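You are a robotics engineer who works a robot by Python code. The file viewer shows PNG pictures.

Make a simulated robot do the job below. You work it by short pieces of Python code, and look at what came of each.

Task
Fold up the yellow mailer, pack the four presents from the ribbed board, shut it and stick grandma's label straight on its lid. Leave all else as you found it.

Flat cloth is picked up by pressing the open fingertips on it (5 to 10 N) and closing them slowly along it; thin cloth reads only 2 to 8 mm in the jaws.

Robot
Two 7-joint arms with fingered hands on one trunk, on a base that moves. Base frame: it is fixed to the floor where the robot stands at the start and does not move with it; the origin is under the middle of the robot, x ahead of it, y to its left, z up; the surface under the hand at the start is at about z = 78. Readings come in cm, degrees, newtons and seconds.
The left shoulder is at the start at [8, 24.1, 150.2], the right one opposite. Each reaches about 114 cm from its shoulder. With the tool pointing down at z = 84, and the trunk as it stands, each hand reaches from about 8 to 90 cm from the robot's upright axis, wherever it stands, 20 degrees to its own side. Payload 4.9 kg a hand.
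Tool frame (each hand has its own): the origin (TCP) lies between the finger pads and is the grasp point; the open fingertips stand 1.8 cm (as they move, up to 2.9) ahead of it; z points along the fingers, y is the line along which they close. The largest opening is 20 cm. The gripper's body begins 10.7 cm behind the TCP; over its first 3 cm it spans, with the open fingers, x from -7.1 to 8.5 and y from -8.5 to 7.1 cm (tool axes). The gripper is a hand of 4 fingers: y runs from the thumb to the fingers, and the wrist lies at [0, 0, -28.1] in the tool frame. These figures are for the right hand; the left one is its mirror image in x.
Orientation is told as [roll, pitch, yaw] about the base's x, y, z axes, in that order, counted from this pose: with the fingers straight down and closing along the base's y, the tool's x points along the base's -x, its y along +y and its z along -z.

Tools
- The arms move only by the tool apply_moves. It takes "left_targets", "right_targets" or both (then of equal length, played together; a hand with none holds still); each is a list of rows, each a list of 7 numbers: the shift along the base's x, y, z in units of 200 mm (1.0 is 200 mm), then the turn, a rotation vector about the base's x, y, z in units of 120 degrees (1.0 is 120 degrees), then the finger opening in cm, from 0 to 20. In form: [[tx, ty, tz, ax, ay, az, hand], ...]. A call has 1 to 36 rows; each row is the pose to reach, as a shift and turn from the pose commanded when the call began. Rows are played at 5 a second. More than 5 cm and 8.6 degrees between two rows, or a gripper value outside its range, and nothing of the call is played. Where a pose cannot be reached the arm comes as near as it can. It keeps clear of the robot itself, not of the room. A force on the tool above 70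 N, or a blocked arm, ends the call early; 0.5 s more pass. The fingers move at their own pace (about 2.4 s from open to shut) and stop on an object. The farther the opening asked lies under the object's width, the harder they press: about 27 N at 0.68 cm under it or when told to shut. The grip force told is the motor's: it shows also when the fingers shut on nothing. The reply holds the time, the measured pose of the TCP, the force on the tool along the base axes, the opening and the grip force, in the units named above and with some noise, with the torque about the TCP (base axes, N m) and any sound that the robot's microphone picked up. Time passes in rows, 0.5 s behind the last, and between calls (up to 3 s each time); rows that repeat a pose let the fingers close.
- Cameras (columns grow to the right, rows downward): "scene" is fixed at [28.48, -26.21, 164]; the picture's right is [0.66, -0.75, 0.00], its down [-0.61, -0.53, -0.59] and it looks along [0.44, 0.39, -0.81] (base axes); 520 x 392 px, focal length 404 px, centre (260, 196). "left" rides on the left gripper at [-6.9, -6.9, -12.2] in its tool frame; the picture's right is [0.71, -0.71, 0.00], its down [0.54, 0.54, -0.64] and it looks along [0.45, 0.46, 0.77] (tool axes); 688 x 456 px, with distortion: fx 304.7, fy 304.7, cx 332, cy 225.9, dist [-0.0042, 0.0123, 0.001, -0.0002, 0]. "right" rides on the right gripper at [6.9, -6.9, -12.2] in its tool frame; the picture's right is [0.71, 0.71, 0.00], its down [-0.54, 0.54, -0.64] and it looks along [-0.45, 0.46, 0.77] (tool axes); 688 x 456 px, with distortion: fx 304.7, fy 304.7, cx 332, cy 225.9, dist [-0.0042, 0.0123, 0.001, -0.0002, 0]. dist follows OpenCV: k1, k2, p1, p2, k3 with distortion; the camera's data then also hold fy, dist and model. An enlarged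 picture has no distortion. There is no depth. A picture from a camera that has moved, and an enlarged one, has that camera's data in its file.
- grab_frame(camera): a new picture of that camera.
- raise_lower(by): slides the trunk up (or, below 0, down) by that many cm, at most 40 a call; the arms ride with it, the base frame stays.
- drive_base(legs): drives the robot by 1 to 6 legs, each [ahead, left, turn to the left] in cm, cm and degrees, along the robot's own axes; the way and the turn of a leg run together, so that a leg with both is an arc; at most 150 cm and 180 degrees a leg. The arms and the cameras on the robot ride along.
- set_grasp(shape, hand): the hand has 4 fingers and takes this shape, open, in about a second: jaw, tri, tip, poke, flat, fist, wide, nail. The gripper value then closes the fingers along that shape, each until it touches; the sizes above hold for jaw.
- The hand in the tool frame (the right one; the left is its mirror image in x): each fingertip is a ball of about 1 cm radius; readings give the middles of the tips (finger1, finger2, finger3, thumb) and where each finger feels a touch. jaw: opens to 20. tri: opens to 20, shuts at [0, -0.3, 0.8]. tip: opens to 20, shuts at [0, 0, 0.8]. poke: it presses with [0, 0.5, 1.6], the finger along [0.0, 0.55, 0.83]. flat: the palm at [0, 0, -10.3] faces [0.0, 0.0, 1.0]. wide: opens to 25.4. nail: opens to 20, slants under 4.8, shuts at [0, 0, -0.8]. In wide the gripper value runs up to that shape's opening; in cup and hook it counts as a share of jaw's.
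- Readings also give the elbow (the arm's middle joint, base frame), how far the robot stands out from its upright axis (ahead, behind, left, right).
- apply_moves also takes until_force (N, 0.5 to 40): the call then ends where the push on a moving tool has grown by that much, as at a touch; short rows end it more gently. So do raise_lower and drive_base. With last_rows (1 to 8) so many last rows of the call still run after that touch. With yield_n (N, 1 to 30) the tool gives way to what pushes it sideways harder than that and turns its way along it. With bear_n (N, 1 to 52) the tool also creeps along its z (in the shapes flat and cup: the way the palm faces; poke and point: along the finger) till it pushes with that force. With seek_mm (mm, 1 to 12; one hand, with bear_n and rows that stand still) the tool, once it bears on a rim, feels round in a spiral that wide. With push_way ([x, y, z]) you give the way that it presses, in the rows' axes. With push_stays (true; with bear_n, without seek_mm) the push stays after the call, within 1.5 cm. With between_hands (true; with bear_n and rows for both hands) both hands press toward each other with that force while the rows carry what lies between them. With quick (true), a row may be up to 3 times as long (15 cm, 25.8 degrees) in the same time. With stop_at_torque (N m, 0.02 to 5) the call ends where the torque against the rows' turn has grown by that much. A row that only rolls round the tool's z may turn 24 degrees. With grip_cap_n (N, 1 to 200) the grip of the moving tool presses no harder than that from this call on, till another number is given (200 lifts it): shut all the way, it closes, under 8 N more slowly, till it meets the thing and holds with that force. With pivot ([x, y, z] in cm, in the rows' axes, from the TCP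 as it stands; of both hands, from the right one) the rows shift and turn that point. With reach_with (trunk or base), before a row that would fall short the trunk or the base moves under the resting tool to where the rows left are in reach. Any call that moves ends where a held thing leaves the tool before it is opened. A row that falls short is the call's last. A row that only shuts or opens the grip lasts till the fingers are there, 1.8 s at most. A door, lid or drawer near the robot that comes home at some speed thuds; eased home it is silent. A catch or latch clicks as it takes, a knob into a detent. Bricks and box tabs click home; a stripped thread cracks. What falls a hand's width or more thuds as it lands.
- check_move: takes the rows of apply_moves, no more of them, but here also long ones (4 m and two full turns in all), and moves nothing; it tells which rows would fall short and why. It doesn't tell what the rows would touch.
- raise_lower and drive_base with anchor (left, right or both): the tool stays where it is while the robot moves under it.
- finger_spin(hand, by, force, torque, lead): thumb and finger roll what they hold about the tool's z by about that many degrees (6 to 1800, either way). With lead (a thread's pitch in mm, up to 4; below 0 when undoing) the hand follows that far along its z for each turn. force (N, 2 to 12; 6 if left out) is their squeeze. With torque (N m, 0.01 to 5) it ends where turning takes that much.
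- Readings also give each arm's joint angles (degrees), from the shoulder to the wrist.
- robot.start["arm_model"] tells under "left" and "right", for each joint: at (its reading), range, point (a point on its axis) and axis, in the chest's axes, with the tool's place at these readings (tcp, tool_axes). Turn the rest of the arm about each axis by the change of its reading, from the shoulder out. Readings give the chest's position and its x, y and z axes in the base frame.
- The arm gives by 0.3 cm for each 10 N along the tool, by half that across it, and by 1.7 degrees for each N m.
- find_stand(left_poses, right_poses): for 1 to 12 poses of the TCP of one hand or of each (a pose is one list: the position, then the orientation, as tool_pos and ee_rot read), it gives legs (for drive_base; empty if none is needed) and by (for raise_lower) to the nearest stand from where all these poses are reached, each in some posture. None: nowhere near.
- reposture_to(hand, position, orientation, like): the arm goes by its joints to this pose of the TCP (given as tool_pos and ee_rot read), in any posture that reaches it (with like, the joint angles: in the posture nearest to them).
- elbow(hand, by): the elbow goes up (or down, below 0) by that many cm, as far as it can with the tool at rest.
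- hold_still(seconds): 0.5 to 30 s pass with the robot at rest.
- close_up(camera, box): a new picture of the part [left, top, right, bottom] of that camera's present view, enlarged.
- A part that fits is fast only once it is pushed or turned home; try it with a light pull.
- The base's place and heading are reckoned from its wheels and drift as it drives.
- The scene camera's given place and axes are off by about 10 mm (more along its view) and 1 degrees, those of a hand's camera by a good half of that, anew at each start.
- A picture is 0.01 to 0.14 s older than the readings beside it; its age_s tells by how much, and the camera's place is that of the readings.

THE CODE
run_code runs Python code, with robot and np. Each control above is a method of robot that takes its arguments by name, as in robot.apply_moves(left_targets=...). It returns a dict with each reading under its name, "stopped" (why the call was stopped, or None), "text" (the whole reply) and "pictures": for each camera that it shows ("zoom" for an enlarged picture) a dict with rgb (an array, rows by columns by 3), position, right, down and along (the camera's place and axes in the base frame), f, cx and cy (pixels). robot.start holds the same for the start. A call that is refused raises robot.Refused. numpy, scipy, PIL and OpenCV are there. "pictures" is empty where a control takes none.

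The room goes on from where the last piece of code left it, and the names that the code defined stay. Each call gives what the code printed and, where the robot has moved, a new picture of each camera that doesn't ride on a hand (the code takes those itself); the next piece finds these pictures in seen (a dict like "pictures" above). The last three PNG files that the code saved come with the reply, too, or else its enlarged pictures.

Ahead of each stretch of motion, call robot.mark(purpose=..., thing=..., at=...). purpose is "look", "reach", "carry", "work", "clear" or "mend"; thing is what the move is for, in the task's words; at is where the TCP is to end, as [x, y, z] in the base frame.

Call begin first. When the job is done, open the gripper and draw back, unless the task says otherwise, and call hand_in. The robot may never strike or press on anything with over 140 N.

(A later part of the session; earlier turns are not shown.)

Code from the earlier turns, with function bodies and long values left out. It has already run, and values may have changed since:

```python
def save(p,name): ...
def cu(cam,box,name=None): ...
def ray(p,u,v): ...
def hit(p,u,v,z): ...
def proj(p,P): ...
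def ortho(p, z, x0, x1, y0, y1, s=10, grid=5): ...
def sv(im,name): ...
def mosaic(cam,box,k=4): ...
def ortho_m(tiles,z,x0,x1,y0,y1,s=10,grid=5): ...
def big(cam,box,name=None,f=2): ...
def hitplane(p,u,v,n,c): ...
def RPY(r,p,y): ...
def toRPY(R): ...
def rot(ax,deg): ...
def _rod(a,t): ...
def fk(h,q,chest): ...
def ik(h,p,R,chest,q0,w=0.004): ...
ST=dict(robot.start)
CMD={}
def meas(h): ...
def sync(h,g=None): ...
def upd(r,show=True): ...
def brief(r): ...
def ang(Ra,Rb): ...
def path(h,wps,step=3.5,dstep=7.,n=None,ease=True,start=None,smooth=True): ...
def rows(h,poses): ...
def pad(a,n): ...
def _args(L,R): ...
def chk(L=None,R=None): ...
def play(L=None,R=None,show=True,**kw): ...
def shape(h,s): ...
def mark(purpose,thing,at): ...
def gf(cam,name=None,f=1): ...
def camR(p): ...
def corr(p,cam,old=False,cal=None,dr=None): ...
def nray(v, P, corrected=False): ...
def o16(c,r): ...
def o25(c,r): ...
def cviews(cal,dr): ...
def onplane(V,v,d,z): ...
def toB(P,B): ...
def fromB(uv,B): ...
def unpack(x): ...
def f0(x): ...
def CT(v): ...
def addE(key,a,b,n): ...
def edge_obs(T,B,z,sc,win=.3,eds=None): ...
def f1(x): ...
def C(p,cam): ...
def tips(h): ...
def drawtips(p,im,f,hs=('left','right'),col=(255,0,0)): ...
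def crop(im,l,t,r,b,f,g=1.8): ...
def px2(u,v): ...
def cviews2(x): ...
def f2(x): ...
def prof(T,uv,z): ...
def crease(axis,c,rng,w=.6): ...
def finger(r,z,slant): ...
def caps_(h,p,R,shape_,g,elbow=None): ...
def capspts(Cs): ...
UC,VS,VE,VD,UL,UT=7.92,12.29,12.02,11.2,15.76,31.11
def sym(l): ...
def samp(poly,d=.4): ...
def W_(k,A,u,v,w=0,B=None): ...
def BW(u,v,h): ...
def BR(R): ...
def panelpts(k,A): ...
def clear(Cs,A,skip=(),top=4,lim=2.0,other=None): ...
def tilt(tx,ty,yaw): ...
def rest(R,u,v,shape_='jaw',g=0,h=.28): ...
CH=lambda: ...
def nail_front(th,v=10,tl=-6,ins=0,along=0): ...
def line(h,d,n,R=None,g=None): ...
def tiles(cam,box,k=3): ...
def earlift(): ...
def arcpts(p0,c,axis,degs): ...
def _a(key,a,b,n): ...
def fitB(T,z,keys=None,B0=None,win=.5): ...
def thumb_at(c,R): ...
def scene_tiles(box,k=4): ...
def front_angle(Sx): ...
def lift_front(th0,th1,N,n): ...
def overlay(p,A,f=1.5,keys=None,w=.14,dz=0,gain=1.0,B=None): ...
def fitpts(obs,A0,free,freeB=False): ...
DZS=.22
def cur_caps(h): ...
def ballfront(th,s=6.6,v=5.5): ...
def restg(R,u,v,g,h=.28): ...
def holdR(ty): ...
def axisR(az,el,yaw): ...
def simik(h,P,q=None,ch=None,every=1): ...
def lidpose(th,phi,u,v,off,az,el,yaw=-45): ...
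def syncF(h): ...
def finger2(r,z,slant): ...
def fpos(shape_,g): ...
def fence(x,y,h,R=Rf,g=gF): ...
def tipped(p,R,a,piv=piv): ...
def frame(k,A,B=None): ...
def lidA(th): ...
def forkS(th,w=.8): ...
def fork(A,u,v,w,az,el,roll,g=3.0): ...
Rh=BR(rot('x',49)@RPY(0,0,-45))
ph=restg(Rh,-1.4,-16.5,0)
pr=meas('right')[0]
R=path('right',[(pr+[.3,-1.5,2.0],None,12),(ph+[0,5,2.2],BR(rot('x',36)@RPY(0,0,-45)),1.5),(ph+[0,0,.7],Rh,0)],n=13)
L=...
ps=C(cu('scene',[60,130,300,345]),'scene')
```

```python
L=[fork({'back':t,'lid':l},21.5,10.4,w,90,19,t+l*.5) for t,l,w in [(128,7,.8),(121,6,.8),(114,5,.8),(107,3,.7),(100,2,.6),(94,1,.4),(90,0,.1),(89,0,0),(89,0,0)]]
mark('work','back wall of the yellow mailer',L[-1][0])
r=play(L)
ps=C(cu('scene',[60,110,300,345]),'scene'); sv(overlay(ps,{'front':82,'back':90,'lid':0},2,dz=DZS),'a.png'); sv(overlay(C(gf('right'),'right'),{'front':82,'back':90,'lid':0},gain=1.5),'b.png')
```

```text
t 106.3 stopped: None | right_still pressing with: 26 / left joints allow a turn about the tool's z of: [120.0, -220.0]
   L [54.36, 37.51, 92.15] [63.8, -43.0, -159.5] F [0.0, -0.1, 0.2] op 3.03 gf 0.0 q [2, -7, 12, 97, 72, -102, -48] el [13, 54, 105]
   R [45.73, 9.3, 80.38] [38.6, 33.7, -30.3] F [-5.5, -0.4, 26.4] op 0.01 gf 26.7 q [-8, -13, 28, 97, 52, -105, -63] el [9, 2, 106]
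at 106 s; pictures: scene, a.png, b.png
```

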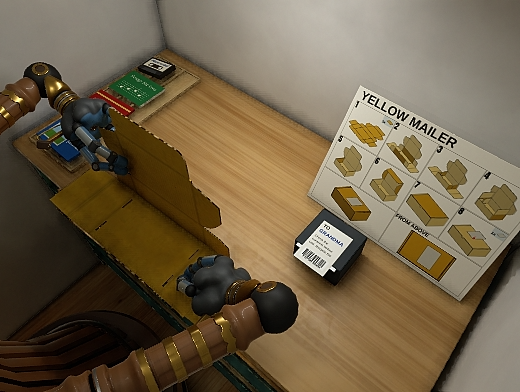

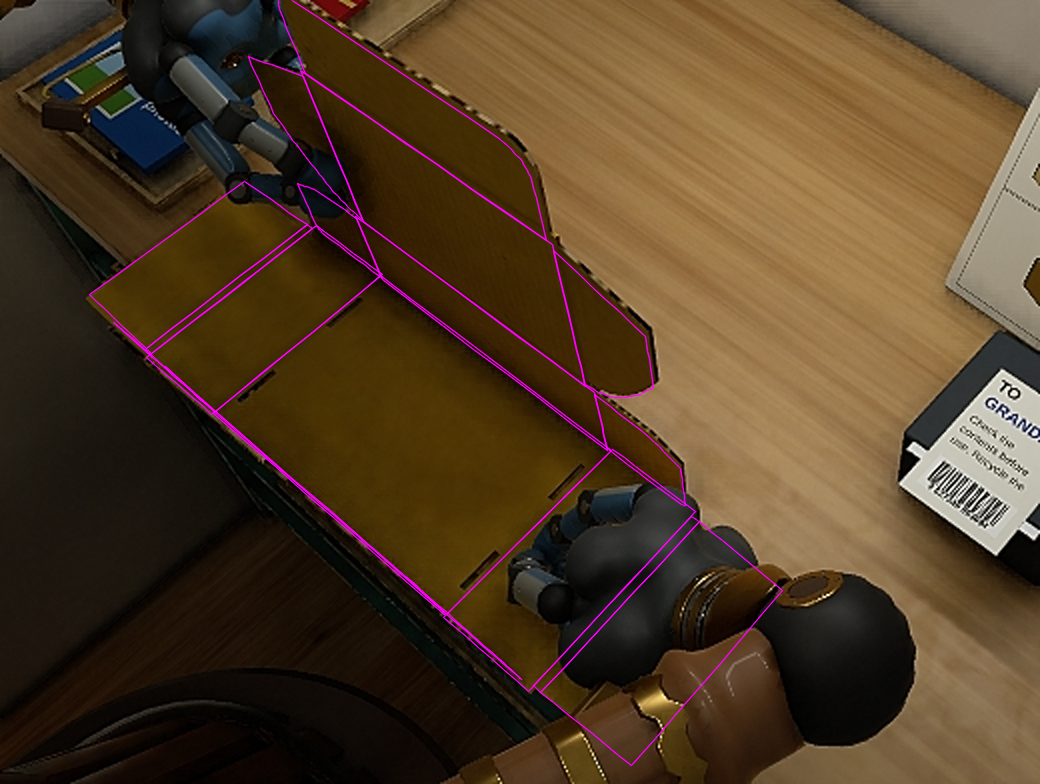

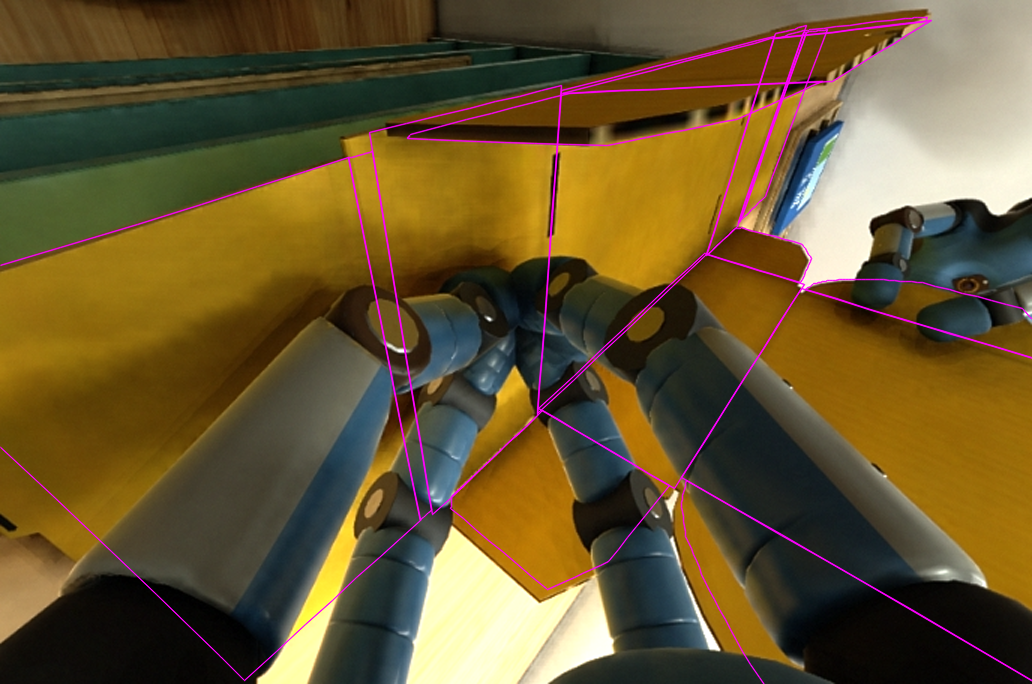

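```python
L=[fork({'back':89,'lid':l},21.5,10.4,0,90,19,r_) for l,r_ in [(-1,83),(-4,75.5),(-10,67.5),(-16,59.5),(-22,52),(-28,45),(-31,41),(-31,41),(-31,41)]]
for p,R,g in L[::3]: print(clear(caps_('left',p,R,'jaw',g),{'front':82,'back':89,'lid':-25},skip=('lid',),top=3,lim=1))
mark('work','lid of the yellow mailer',L[-1][0])
r=play(L,until_force=14); print(ST['left_fingertips'],ST['left_moment'])
ps=C(cu('scene',[60,90,300,325]),'scene'); sv(overlay(ps,{'front':82,'back':89,'lid':-28},2,dz=DZS),'a.png')
```

```text
[(-1.2, 'p1', 'dL'), (-1.1, 'd2', 'dL'), (-1.1, 'm1', 'dL')]
[(-0.5, 'd2', 'dL'), (-0.0, 'm2', 'dL'), (0.1, 'd1', 'dL')]
[(-0.3, 'd0', 'dL'), (-0.1, 'm0', 'dL'), (0.3, 'd2', 'dL')]
t 108.8 stopped: None | left_mean force: [2.47, 1.19, 3.23] / left_touch: [[-2.42, 0.64, 0.96], -, [2.16, -0.39, 0.73], -] / right_mean force: [-4.74, -0.8, 27.21] / right_still pressing with: 26 / left joints allow a turn about the tool's z of: [170.0, -170.0]
   L [57.42, 37.66, 91.31] [-10.8, -70.9, -76.6] F [3.0, -0.4, 4.7] op 2.96 gf 0.1 q [3, -3, 11, 92, 71, -101, -1] el [17, 54, 106]
   R [45.74, 9.3, 80.38] [38.6, 33.7, -30.3] F [-5.5, -0.1, 26.6] op 0.01 gf 26.6 q [-8, -13, 28, 97, 52, -105, -63] el [9, 2, 106]
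[[-2.71, -0.17, 0.89], [-0.01, 2.46, 0.78], [2.4, 0.35, 0.81], [0.05, -2.48, 0.8]] [-0.04, -0.29, -0.12]
at 109 s; pictures: scene, a.png
```

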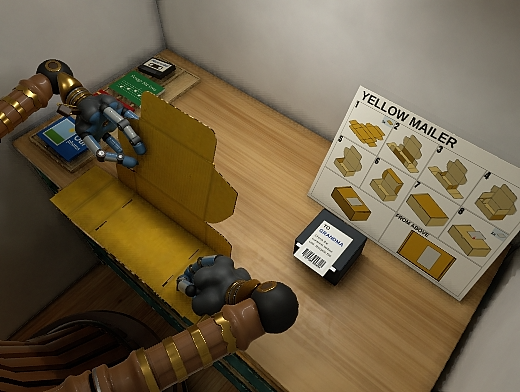

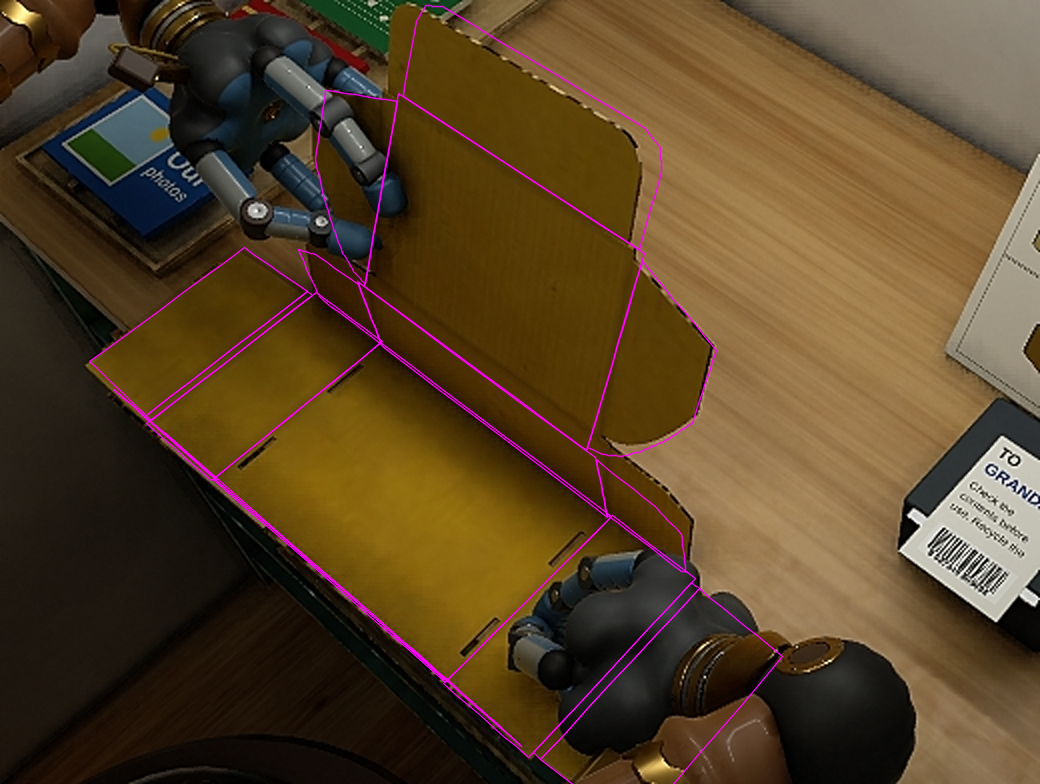

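```python
Ar={'front':82,'back':83,'lid':-5}
L=[fork({'back':b,'lid':l},21.5,v,0,90,e,r_) for b,l,v,e,r_ in [(87,-25,10.4,19,48),(85,-18,10.4,19,56),(84,-11,10.7,19,64),(83,-7,12,19,71.5),(83,-5,14.5,20,76),(83,-5,17.5,22,78),(83,-5,20.3,25,79)]]
RhL=BR(rot('x',-33)@RPY(0,0,-135)); phL=restg(RhL,0.3,5.5,0)
L2=path('left',[(BW(4,20,13),None,1.5),(phL+[0,4.5,5.5],RhL,0),(phL+[0,0,.9],RhL,0)],start=L[-1],step=3,dstep=7)
for p,R,g in L[-2:]+L2: print(clear(caps_('left',p,R,'jaw',g),Ar,top=2,lim=1,other=cur_caps('right')))
chk(L+L2)
mark('reach','yellow mailer',phL)
play(L+L2); 
play([tuple(CMD['left'])]*5,bear_n=20,push_way=[0,0,-1],push_stays=True); syncF('left'); print(tips('left').round(2))
ps=C(cu('scene',[60,90,300,325]),'scene'); sv(overlay(ps,Ar,2,dz=DZS),'a.png'); sv(overlay(C(gf('right'),'right'),Ar,gain=1.5),'b.png')
```

```text
[(0.6, 'd0', 'dL'), (0.6, 'd1', 'dL')]
[]
[(0.5, 'd1', 'dL')]
[]
[]
[]
[]
[]
[]
[]
[]
[]
[(0.8, 'd2', 'floor'), (0.8, 'd3', 'floor')]
check: every row is in reach
left fingertips at the last pose, as now bent (base frame): [[44.7, 29.5, 81.4], [48.4, 29.6, 81.5], [48.4, 32.4, 79.7], [44.8, 32.4, 79.6]]
t 113.7 stopped: None | right_still pressing with: 26 / left joints allow a turn about the tool's z of: [150.0, -130.0]
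   L [46.58, 31.33, 81.06] [24.7, -22.7, -137.9] F [0.2, 0.6, 0.5] op 0.0 gf 27.2 q [-8, -17, -3, 111, 31, -86, -33] el [5, 54, 106]
   R [45.74, 9.29, 80.37] [38.7, 33.5, -30.3] F [-4.5, -0.7, 25.7] op 0.01 gf 27.4 q [-8, -13, 28, 97, 52, -105, -63] el [9, 2, 106]
t 114.9 stopped: None | left_mean force: [-3.37, 1.24, 13.52] / left_still pressing with: 20 / right_mean force: [-2.69, -0.38, 25.08] / right_still pressing with: 26 / left joints allow a turn about the tool's z of: [150.0, -130.0]
   L [46.62, 31.53, 80.36] [24.9, -22.9, -138.1] F [-4.0, 1.0, 19.5] op 0.0 gf 26.8 q [-8, -17, -3, 110, 32, -86, -34] el [5, 54, 106]
   R [45.73, 9.29, 80.36] [38.7, 33.3, -30.3] F [-1.6, -0.1, 25.6] op 0.01 gf 26.8 q [-8, -13, 28, 97, 52, -105, -63] el [9, 2, 106]
[[46.01 30.28 79.97]
 [47.34 30.48 80.  ]
 [47.35 31.47 79.29]
 [46.04 31.51 79.44]]
at 115 s; pictures: scene, a.png, b.png
```

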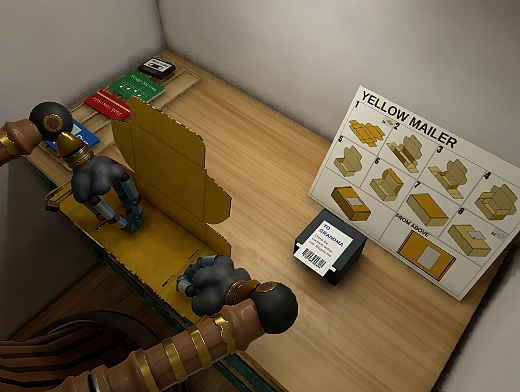

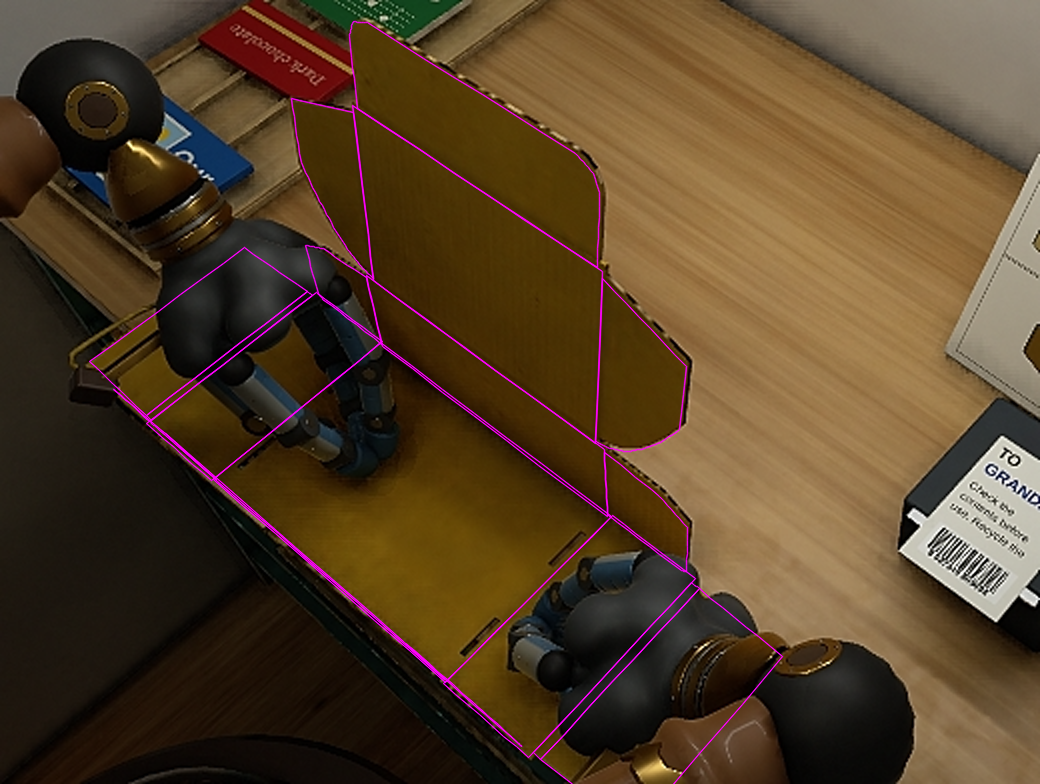

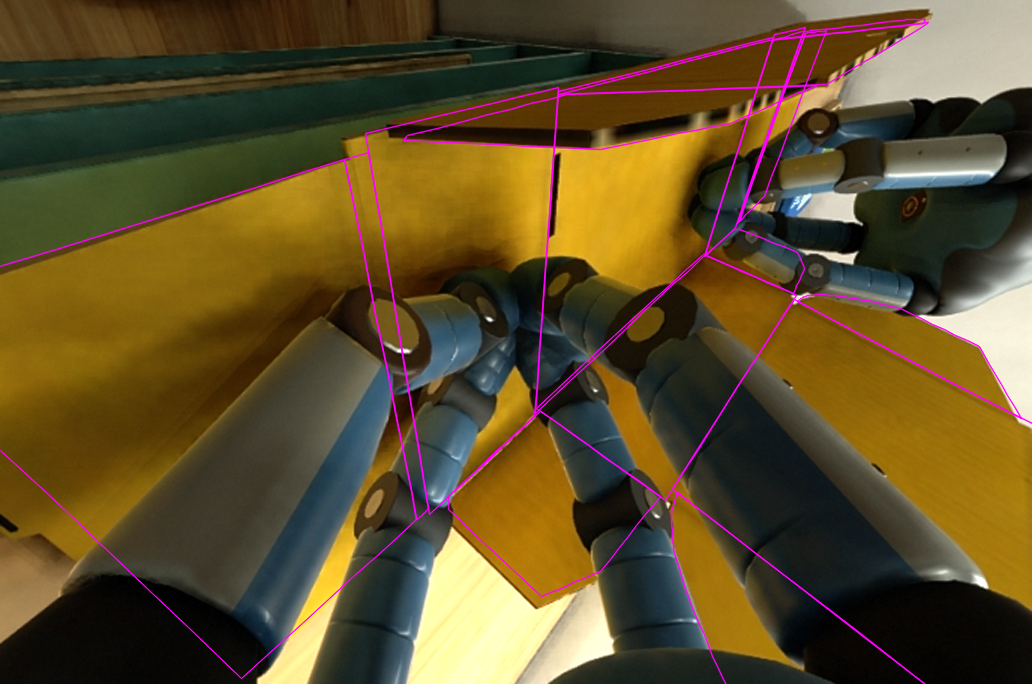

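```python
Ar={'front':81,'back':83,'lid':-5}
def earpose(sg,r,v,h,tl,uc=0,tx=0):
    R=BR(rot('y',tx+1e-9)@rot('x',-sg*tl)@RPY(0,0,-90)); return BW(uc,sg*v,h)-R@np.array([0,0,.85]),R,2*(r-1)
def earpath(sg,lean=.75,end=138,h=5.8):
    out=[]
    for ph in(0,12,26,42,58,74,90,104,117,128,end):
        f=np.radians(ph); a=5.3 if ph<=90 else 5.3+(ph-90)*.012; ln=lean*(1-min(ph,40)/60)
        r=UC+ln-a*np.sin(f)+1.06*np.cos(f); v=VE+a*np.cos(f)+1.06*np.sin(f)
        out.append((ph,ln,earpose(sg,max(r,2.7),v,h-.5*min(ph,60)/60,19)))
    return out
EP=earpath(-1); oc=cur_caps('left')
pre=path('right',[(meas('right')[0]+[0,-2.5,2.0],None,3),earpose(-1,7,23.8,7.6,27),earpose(-1,11,22,6.6,20),earpose(-1,11,17.6,5.9,19)],n=17)
for p,R,g in pre: print(round(g),clear(caps_('right',p,R,'jaw',g),Ar,top=2,lim=.9,other=oc))
for ph,ln,(p,R,g) in EP:
    w=90-np.degrees(ln/5.8); A={'front':w,'back':w,'lid':-5,'efR':ph,'ebR':ph}
    print(ph,round(g,1),clear(caps_('right',p,R,'jaw',g),A,top=4,lim=.9,other=oc))
chk(None,pre+[e[2] for e in EP])
```

```text
1 [(0.3, 'd2', 'soR'), (0.3, 'd3', 'soR')]
3 []
4 []
5 []
6 []
7 []
8 []
9 []
10 []
12 []
13 []
15 []
17 []
18 []
20 []
20 []
20 [(0.7, 'd3', 'efR')]
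0 17.5 [(-0.2, 'd1', 'ebR'), (-0.2, 'd3', 'efR'), (0.7, 'm1', 'ebR'), (0.7, 'm3', 'efR')]
12 14.9 [(-0.1, 'd1', 'ebR'), (-0.1, 'd3', 'efR'), (0.8, 'm1', 'ebR'), (0.8, 'm3', 'efR')]
26 11.9 [(-0.1, 'd1', 'ebR'), (-0.1, 'd3', 'efR')]
42 8.8 [(-0.1, 'd1', 'ebR'), (-0.1, 'd3', 'efR'), (0.9, 'p1', 'dR')]
58 6.5 [(-0.1, 'd1', 'ebR'), (-0.1, 'd3', 'efR'), (0.5, 'p1', 'dR'), (0.7, 'm1', 'dR')]
74 4.7 [(-0.1, 'd1', 'ebR'), (-0.1, 'd3', 'efR'), (0.2, 'p1', 'dR'), (0.4, 'm1', 'dR')]
90 3.7 [(-0.1, 'd1', 'ebR'), (-0.1, 'd3', 'efR'), (0.3, 'p1', 'dR'), (0.5, 'm1', 'dR')]
104 3.4 [(-0.1, 'd1', 'ebR'), (-0.1, 'd3', 'efR'), (0.2, 'd0', 'ebR'), (0.2, 'd0', 'efR')]
117 3.4 [(-0.1, 'd1', 'ebR'), (-0.1, 'd3', 'efR'), (-0.0, 'm1', 'ebR'), (-0.0, 'm3', 'efR')]
128 4.0 [(-0.3, 'm1', 'ebR'), (-0.3, 'm3', 'efR'), (-0.2, 'd1', 'ebR'), (-0.2, 'd3', 'efR')]
138 4.9 [(-0.5, 'm1', 'ebR'), (-0.5, 'm3', 'efR'), (-0.4, 'd1', 'ebR'), (-0.4, 'd3', 'efR')]
check: every row is in reach
right fingertips at the last pose, as now bent (base frame): [[46.9, 18.7, 83.0], [47.8, 17.9, 82.7], [47.0, 16.9, 82.4], [46.1, 17.7, 82.8]]
at 115 s; pictures: scene
```

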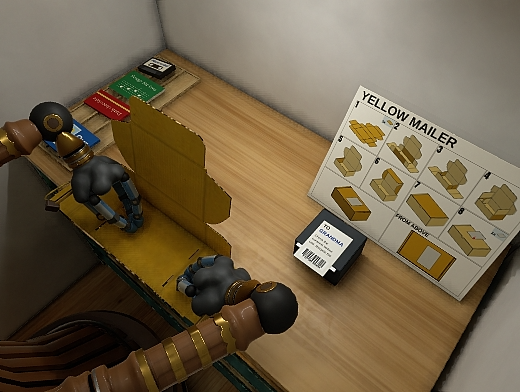

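```python
def gpath(h,wps,start=None,step=3.,dstep=7.,gstep=1.45):
    cur=start or CMD[h]; W=[tuple(cur)]+list(wps)
    n=sum(max(np.linalg.norm(b[0]-a[0])/step,ang(a[1],b[1])/dstep,abs(b[2]-a[2])/gstep) for a,b in zip(W,W[1:]))
    k=2.0/gstep; P=path(h,[(p,R,g*k) for p,R,g in wps],step=step,dstep=dstep,n=int(np.ceil(n)),ease=False,start=(cur[0],cur[1],cur[2]*k))
    return [(p,R,g/k) for p,R,g in P]
def earpath(sg,lean=.75,end=135,h=5.8):
    out=[]
    for ph in(0,12,26,42,58,74,90,104,117,128,end):
        f=np.radians(ph); a=np.interp(ph,[0,60,90,135],[5.3,5.1,4.8,5.4]); ln=lean*(1-min(ph,40)/60)
        r=UC+ln-a*np.sin(f)+1.06*np.cos(f); v=VE+a*np.cos(f)+1.06*np.sin(f)
        out.append(earpose(sg,max(r,3.1),v,h-.4*min(ph,60)/60,19))
    return out
syncF('right'); Rr=CMD['right'][1]
pre=gpath('right',[(meas('right')[0]+[0,-2.5,2.0],Rr,2),earpose(-1,7,23.8,7.6,27),earpose(-1,11,22,6.6,20),earpose(-1,11,17.6,5.9,19)])
mark('reach','right ears of the yellow mailer',pre[-1][0])
play(None,pre)
gf('right','a.png',1.5)
EPp=earpath(-1); P=gpath('right',EPp,step=1.5); print(len(P))
mark('work','right ears of the yellow mailer',P[-1][0])
play(None,P+[P[-1]]*2); print(tips('right').round(2))
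Ae={'front':85,'back':85,'lid':-5,'efR':137,'ebR':137}
sv(overlay(C(gf('right'),'right'),Ae,gain=1.3,keys=['front','back','efR','ebR','floor']),'b.png'); sv(overlay(C(gf('left'),'left'),Ae,gain=1.3,keys=['front','back','efR','ebR','floor']),'c.png')
```

```text
t 119.3 stopped: None | left_still pressing with: 20 / right_touch: [-, [-0.68, 12.74, 1.19], -, [0.61, -12.42, 1.23]] / right joints allow a turn about the tool's z of: [180.0, -220.0]
   L [46.91, 31.35, 80.55] [24.9, -22.8, -138.1] F [-2.5, 2.4, 19.5] op 0.0 gf 27.4 q [-8, -17, -3, 110, 32, -86, -34] el [6, 54, 106]
   R [47.07, 8.05, 84.27] [-0.3, 19.1, -88.2] F [-0.8, -0.3, 1.3] op 19.64 gf 0.2 q [-9, -17, 16, 118, 24, -104, -2] el [6, 2, 106]
14
t 124.6 stopped: None | left_mean force: [-1.84, 1.51, 19.26] / left_still pressing with: 20 / right_mean force: [0.0, 0.03, 0.15] / right joints allow a turn about the tool's z of: [170.0, -230.0]
   L [46.91, 31.36, 80.54] [25.0, -22.8, -138.2] F [-1.2, 2.0, 18.3] op 0.0 gf 26.5 q [-8, -17, -3, 110, 32, -86, -34] el [6, 54, 106]
   R [46.91, 16.76, 83.84] [-0.6, 19.0, -88.2] F [0.0, -0.7, 0.3] op 5.13 gf 0.0 q [-13, -17, 6, 118, 21, -99, 9] el [6, 2, 106]
[[46.82 20.34 84.21]
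 [50.5  17.09 83.07]
 [47.07 13.69 81.97]
 [43.3  16.78 83.12]]
at 125 s; pictures: scene, a.png, b.png, c.png
```

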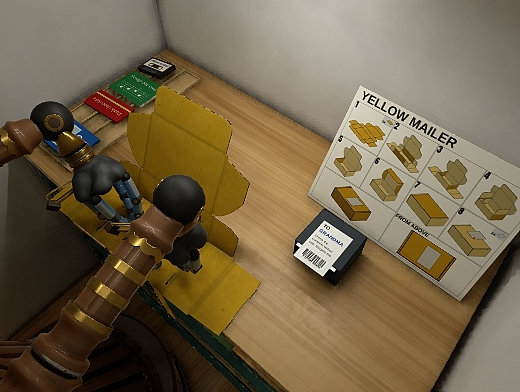

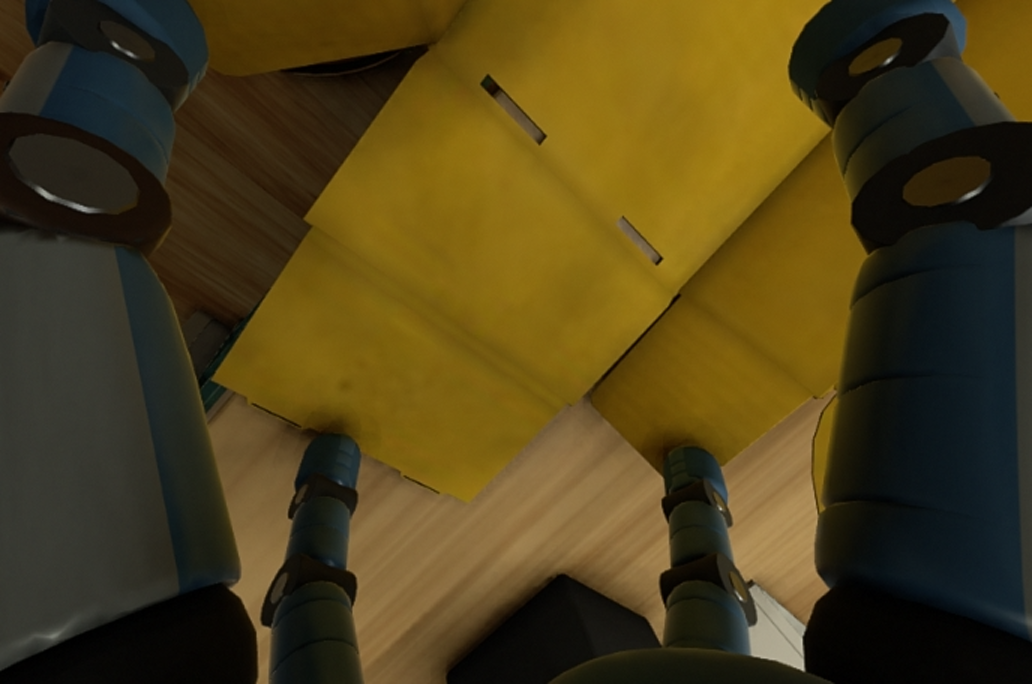

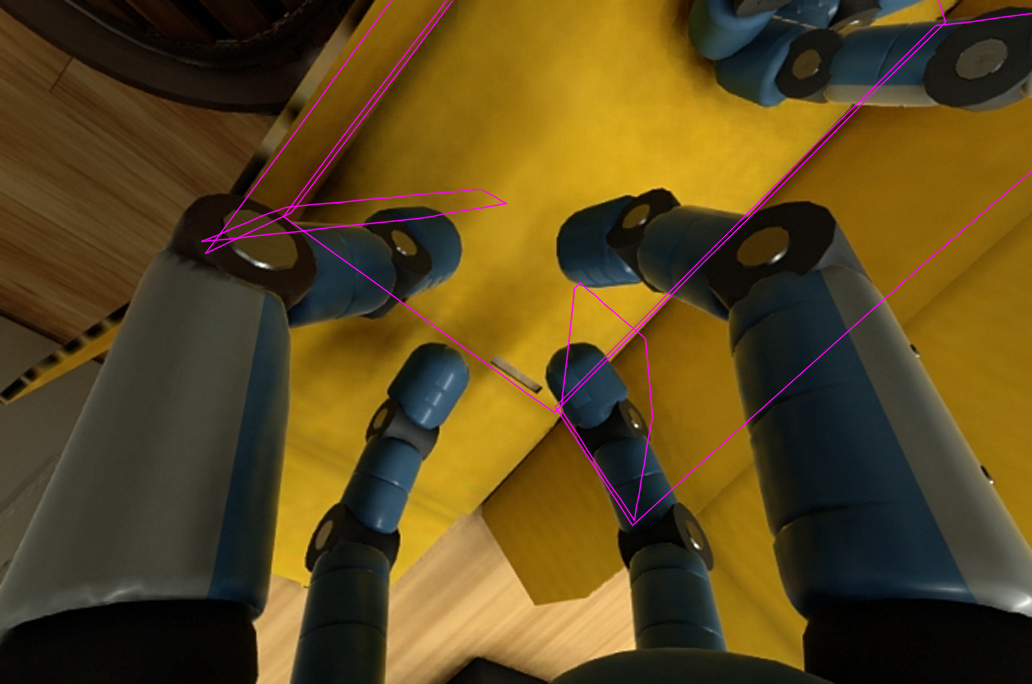

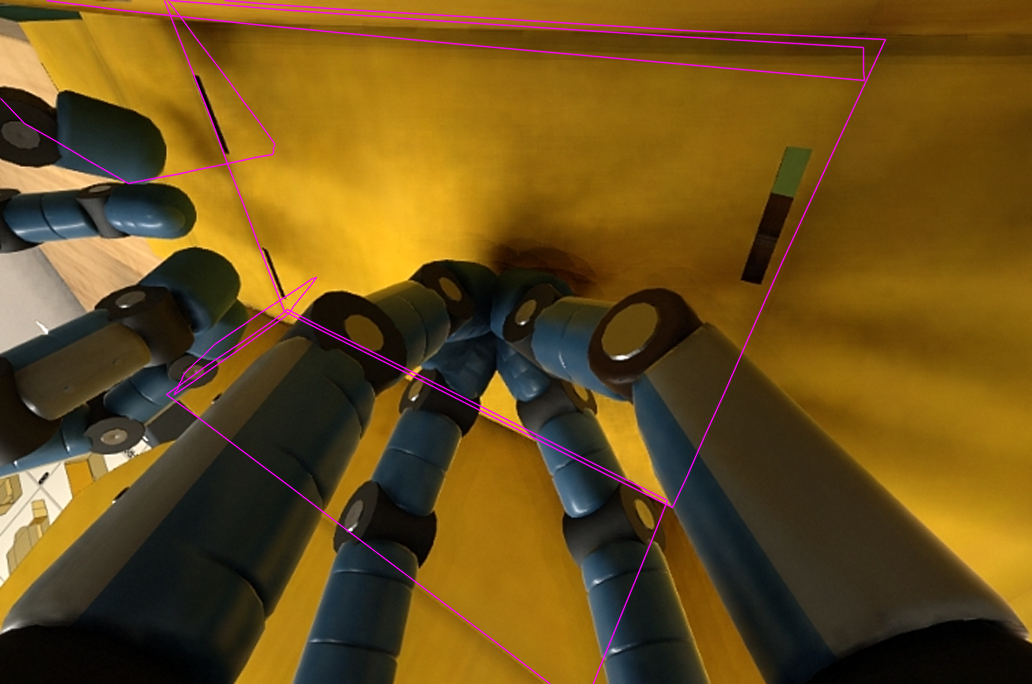

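```python
ps=C(cu('scene',[90,90,300,325]),'scene'); sv(overlay(ps,{'front':72,'back':72,'lid':-5},2,dz=DZS,gain=1.3),'a.png')
sv(overlay(C(gf('right'),'right'),{'front':72,'back':72,'lid':-5},gain=1.3),'b.png'); sv(overlay(C(gf('left'),'left'),{'front':72,'back':72,'lid':-5},gain=1.3),'c.png')
```

```text
at 125 s; pictures: a.png, b.png, c.png
```

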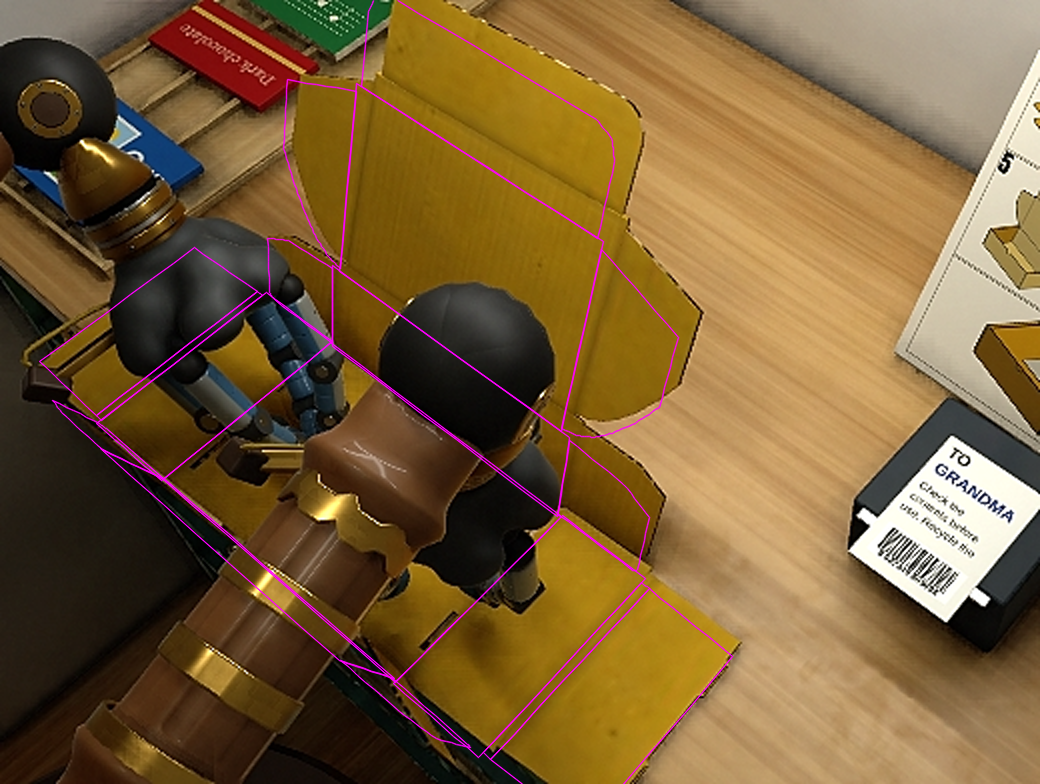

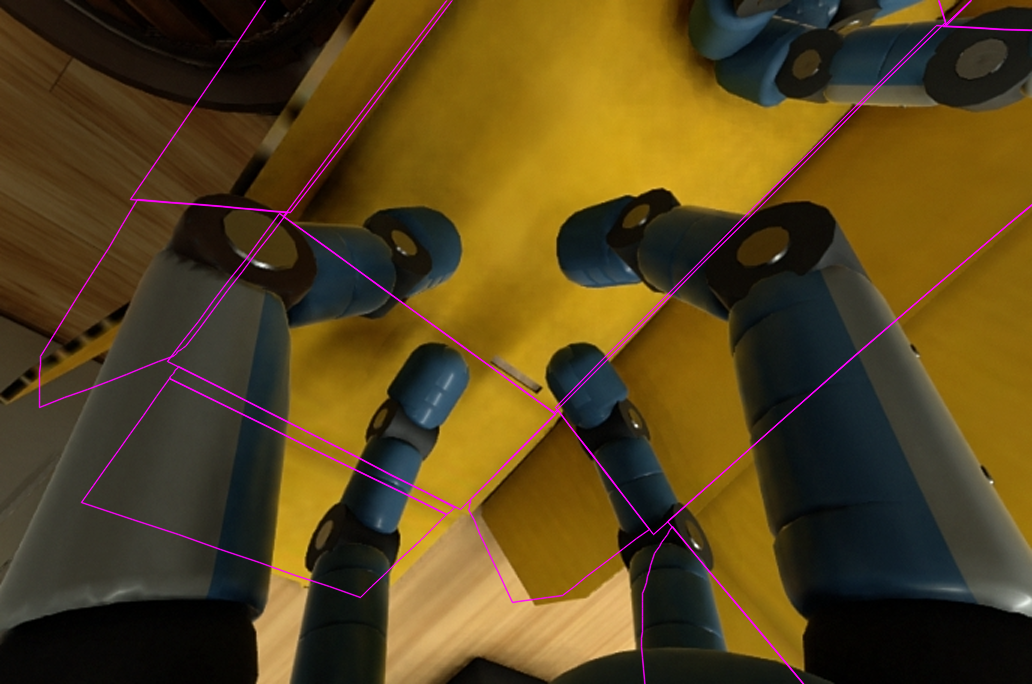

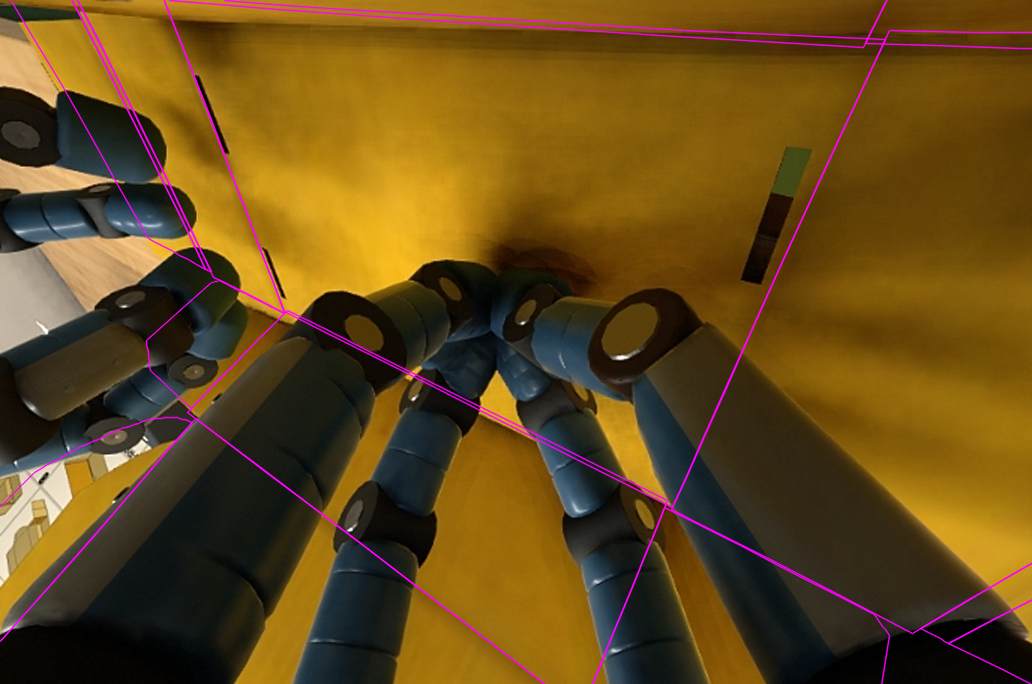

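```python
pr_=C(gf('right'),'right'); pl_=C(gf('left'),'left')
def SO(p,l,f=2): return [(p,(u/f,v/f),k,q,DZS) for (u,v),k,q in l]
def HO(p,l,f=1.5): return [(p,(u/f,v/f),k,q,0) for (u,v),k,q in l]
ob=SO(ps,[((701,314),'dR',(28.1,-18.1,.14)),((684,382),'dR',(22.6,-18.1,.14)),((626,217),'lid',(UT,-VD,.14)),((300,73),'dL',(28.1,18.1,.14)),((741,645),'siR',(7.35,-28.42,.14)),((665,498),'ebR',(13.9,-19.49,.14)),((644,459),'ebR',(15.15,-17,.14)),((41,360),'siL',(-7.35,28.42,.14)),((193,249),'siL',(7.35,28.42,.14)),((275,238),'ebL',(13.9,19.49,.14))])
ob+=HO(pr_,[((534,604),'ebR',(13.9,-19.49,.14)),((482,512),'ebR',(8.6,-19.49,.14)),((5,404),'efR',(-13.9,-19.49,.14))])
An,Bn=fitpts(ob,{'front':82,'back':70,'lid':-5,'ebR':-5,'efR':-10},['back','lid','ebR','efR','dR'],True)
BL=Bn
sv(overlay(pr_,An,gain=1.3),'b.png'); sv(overlay(C(cu('scene',[60,180,260,345]),'scene'),An,2,dz=DZS,gain=1.5),'a.png')
```

```text
{'front': 82, 'back': np.float64(63.1), 'lid': np.float64(2.2), 'ebR': np.float64(-0.4), 'efR': np.float64(-19.9), 'dR': np.float64(-3.2)} [47.07 26.03  3.33] res 0.39
at 125 s; pictures: b.png, a.png
```

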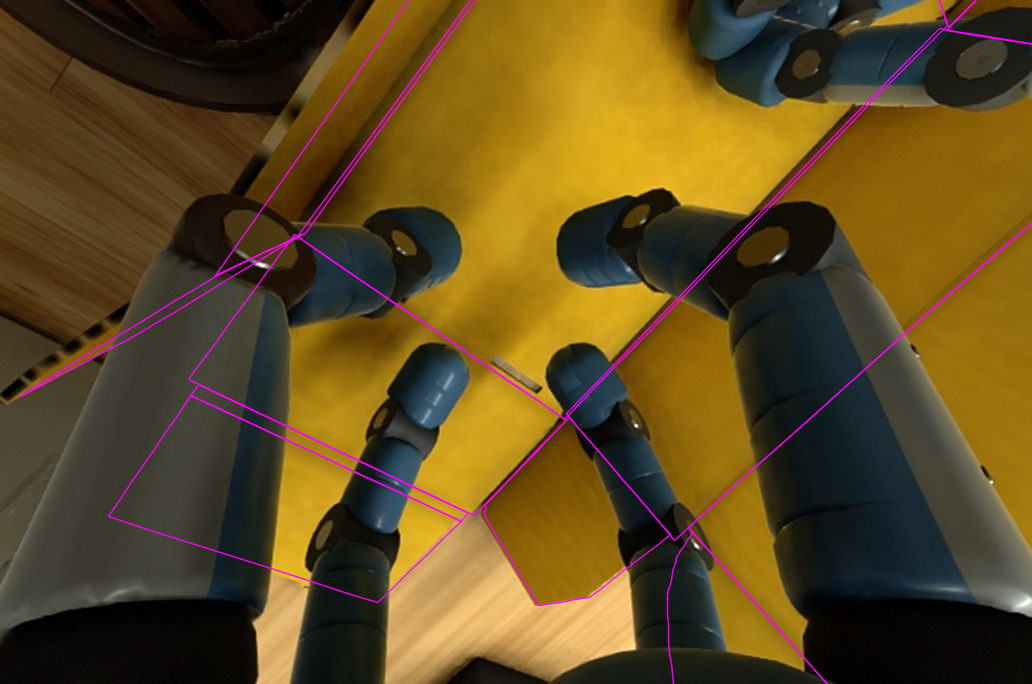

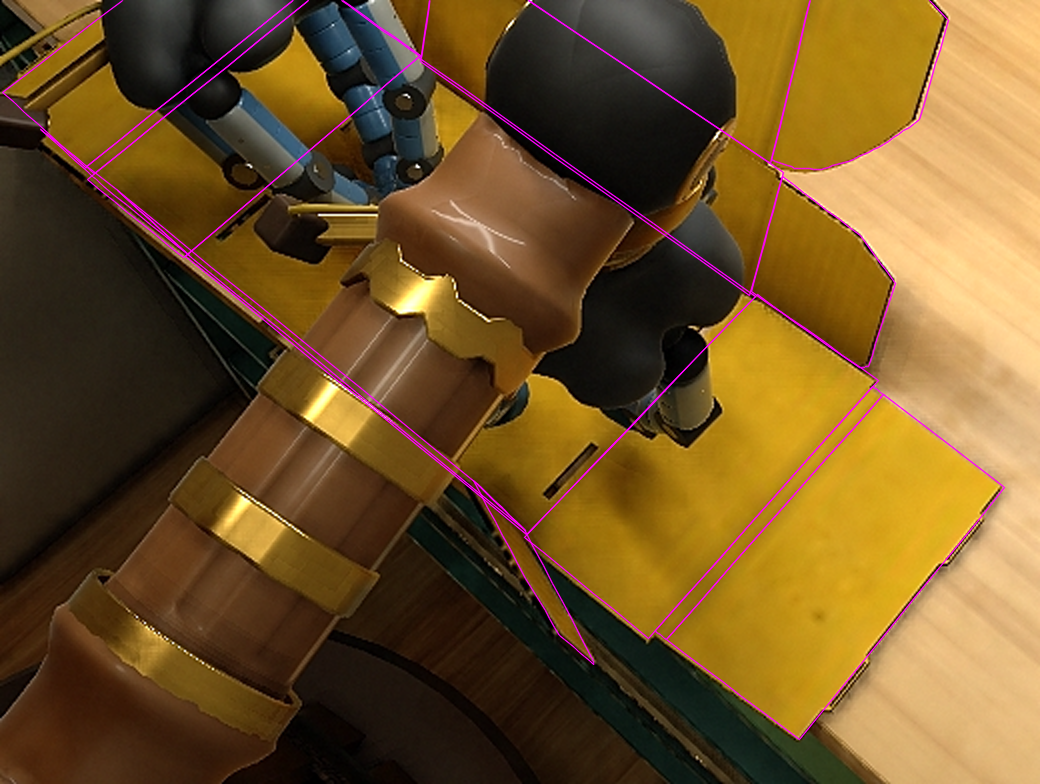

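```python
Sx=scene_tiles([150,240,280,345],5); BL=fitB(Sx,78.6,keys=['slot','inner'],win=.5)
An={'front':80,'back':64,'lid':0,'efR':-20}
TZ=np.array([0,0,.88])
def pyr(c,R): return np.array(c)-R@TZ,R,0
RhL=BR(rot('x',-44)@RPY(0,0,-135)); phL=restg(RhL,2,21.6,0); pl0=meas('left')[0]
L=path('left',[(pl0+[.1,1.2,1.5],None,0),(phL+[-.5,-5,1.8],BR(rot('x',-35)@RPY(0,0,-135)),0),(phL+[0,0,.8],RhL,0)],step=2.8)
Rp=BR(rot('y',-8)@rot('x',19)@RPY(0,0,-55)); pr0=meas('right')[0]
def fpush(th,off=1.7,s=6.4): return pyr(W_('front',{'front':th},-UC-s,-7.5,-off),Rp)
R=path('right',[(pr0+[-.5,0,4.5],None,3),pyr(BW(-7,-8.5,11),Rp),pyr(BW(-12.3,-7.7,9.8),Rp),fpush(80,2.7)],step=2.6)
for (p,R_,g),(p2,R2_,g2) in zip(pad(L,len(R)),R):
    cl=caps_('left',p,R_,'jaw',0); print(clear(cl,An,top=1,lim=.8),clear(caps_('right',p2,R2_,'jaw',g2),An,top=2,lim=.8,other=cl))
cl=caps_('left',phL,RhL,'jaw',0)
for th in(80,95,110,132): A=dict(An,front=th); print(th,clear(caps_('right',*fpush(th)[:2],'jaw',0),A,top=3,lim=.8),clear(cl,A,skip=('siL','stL','soL','table'),top=2))
print(clear(cl,{'front':90,'back':128,'lid':6},skip=('siL','stL','soL','table'),top=2))
chk(L,R+[fpush(t) for t in(90,105,120,132)])
```

```text
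fitB [46.73 26.08  3.89] 28 0.0036893459667695083
[] []
[] []
[] []
[] []
[] []
[] []
[] []
[(0.7, 'd2', 'siL')] []
[(0.7, 'd2', 'siL')] []
[(0.7, 'd2', 'siL')] []
[(0.7, 'd2', 'siL')] []
[(0.7, 'd2', 'siL')] []
[(0.7, 'd2', 'siL')] []
[(0.7, 'd2', 'siL')] [(-0.1, 'm2', 'front'), (-0.0, 'd1', 'front')]
80 [(-0.9, 'd1', 'front'), (-0.8, 'd2', 'front'), (-0.8, 'm2', 'front')] []
95 [(-0.4, 'd1', 'front'), (-0.4, 'd2', 'front'), (-0.3, 'm2', 'front')] []
110 [(-0.1, 'd1', 'front'), (-0.1, 'd2', 'front'), (0.3, 'm2', 'front')] []
132 [(-0.1, 'd2', 'front'), (0.1, 'd1', 'front')] []
[(0.9, 'd1', 'ebL'), (0.9, 'm1', 'ebL')]
check: every row is in reach
left fingertips at the last pose, as now bent (base frame): [[46.7, 46.5, 80.7], [48.0, 46.7, 80.8], [48.1, 47.7, 79.9], [46.7, 47.6, 80.0]]
right fingertips at the last pose, as now bent (base frame): [[39.9, 20.7, 84.4], [44.9, 20.3, 84.8], [44.5, 15.6, 83.1], [39.5, 16.0, 82.7]]
at 125 s; pictures: scene, 466_zoom.png, 467_zoom.png, 468_zoom.png
```

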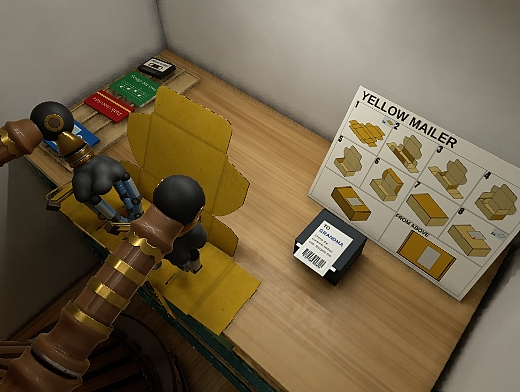

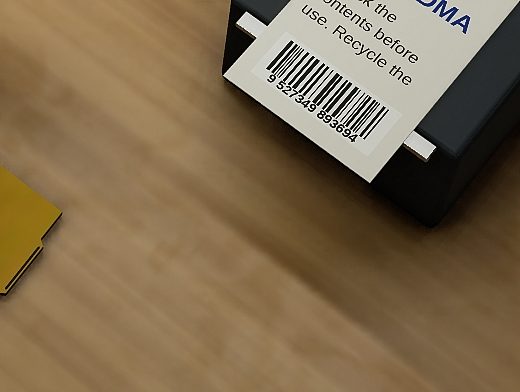

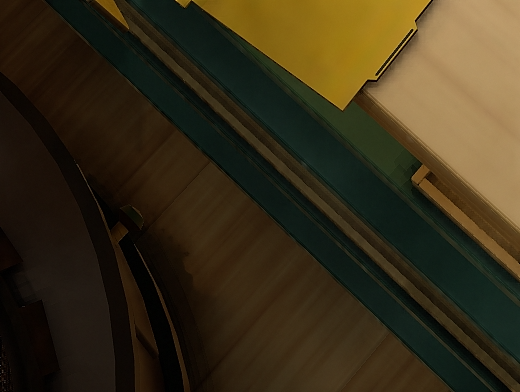

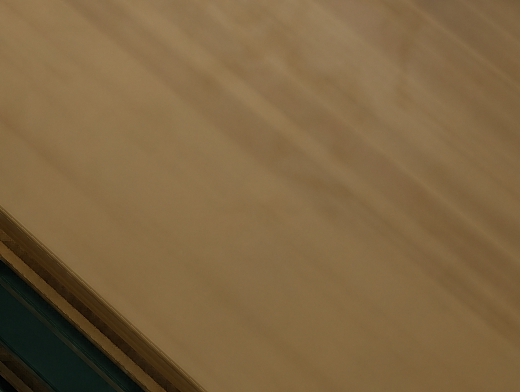

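```python
import inspect
print(len(L),len(R),An,BL)
print({h:(np.round(CMD[h][0],2),np.round(toRPY(CMD[h][1]),1),CMD[h][2]) for h in CMD})
```

```text
8 14 {'front': 80, 'back': 64, 'lid': 0, 'efR': -20} [46.72549556 26.07990035  3.88881781]
{'left': (array([46.67, 31.41, 80.01]), array([  24.9,  -22.9, -138.1]), np.float64(0.0)), 'right': (array([46.85, 16.93, 84.28]), array([ -0. ,  19. , -88.1]), np.float64(5.204180387069805))}
at 125 s; pictures: none, as the robot has not moved
```

```python
ps=gf('scene'); sv(overlay(ps,An,f=2,dz=DZS),'a.png')
pl=gf('left'); sv(overlay(pl,An,f=1.5),'b.png')
pr=gf('right'); sv(overlay(pr,An,f=1.5),'c.png')
for P,h in((L,'left'),(R,'right')):
    print(h)
    for p,Rr,g in P: print(np.round(p,1),np.round(toRPY(Rr)),round(float(g),1),clear(caps_(h,p,Rr,'jaw',g),An,top=3))
print(np.round(toRPY(Rp)), TZ)
```

```text
left
[47.  32.3 81.9] [  25.  -23. -138.] 0.0 [(1.3, 'd2', 'floor'), (1.3, 'd3', 'floor'), (1.6, 'd2', 'table')]
[47.  33.7 82.1] [  25.  -23. -138.] 0.0 [(1.5, 'd2', 'floor'), (1.5, 'd3', 'floor'), (1.8, 'd2', 'table')]
[46.9 35.9 82.2] [  25.  -23. -138.] 0.0 [(1.6, 'd2', 'floor'), (1.6, 'd3', 'floor'), (1.9, 'd2', 'table')]
[46.8 38.8 82.2] [  26.  -24. -137.] 0.0 [(1.6, 'd2', 'soL'), (1.6, 'd3', 'soL'), (1.7, 'd2', 'floor')]
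[46.8 41.7 82.2] [  26.  -24. -137.] 0.0 [(1.7, 'd2', 'soL'), (1.7, 'd3', 'soL'), (1.9, 'd2', 'table')]
[46.8 44.1 82.1] [  28.  -25. -138.] 0.0 [(1.6, 'd2', 'soL'), (1.6, 'd3', 'soL'), (1.9, 'd2', 'table')]
[47.  46.1 81.7] [  31.  -27. -139.] 0.0 [(1.1, 'd2', 'soL'), (1.1, 'd3', 'soL'), (1.2, 'd2', 'stL')]
[47.2 47.9 81.2] [  34.  -29. -140.] 0.0 [(0.7, 'd2', 'siL'), (0.7, 'd3', 'siL'), (0.8, 'd2', 'stL')]
right
[46.7 16.8 86.3] [ -0.  19. -88.] 4.3 []
[46.5 16.8 88. ] [ -0.  19. -88.] 3.4 []
[46.2 16.8 88.6] [  2.  19. -85.] 2.8 []
[45.7 16.8 89. ] [  4.  18. -79.] 2.4 []
[45.  16.8 89.3] [  7.  17. -73.] 1.9 []
[44.1 16.8 89.6] [ 10.  16. -67.] 1.5 []
[42.9 16.8 89.8] [ 13.  15. -61.] 1.0 []
[41.7 16.8 89.9] [ 15.  13. -54.] 0.5 []
[40.3 16.8 89.9] [ 18.  11. -48.] 0.0 []
[38.  16.9 89.7] [ 18.  11. -48.] 0.0 [(1.6, 'd3', 'front'), (1.7, 'd2', 'front')]
[35.5 17.2 89.2] [ 18.  11. -48.] 0.0 [(1.7, 'd2', 'front'), (2.0, 'd1', 'front')]
[34.9 17.3 88.5] [ 18.  11. -48.] 0.0 [(1.7, 'd2', 'front'), (1.8, 'd1', 'front')]
[35.  17.4 86.9] [ 18.  11. -48.] 0.0 [(1.0, 'd1', 'front'), (1.1, 'd2', 'front'), (1.5, 'm2', 'front')]
[35.5 17.5 84.9] [ 18.  11. -48.] 0.0 [(-0.1, 'm2', 'front'), (-0.0, 'd1', 'front'), (0.1, 'd2', 'front')]
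[ 18.  11. -48.] [0.   0.   0.88]
at 125 s; pictures: a.png, b.png, c.png
```

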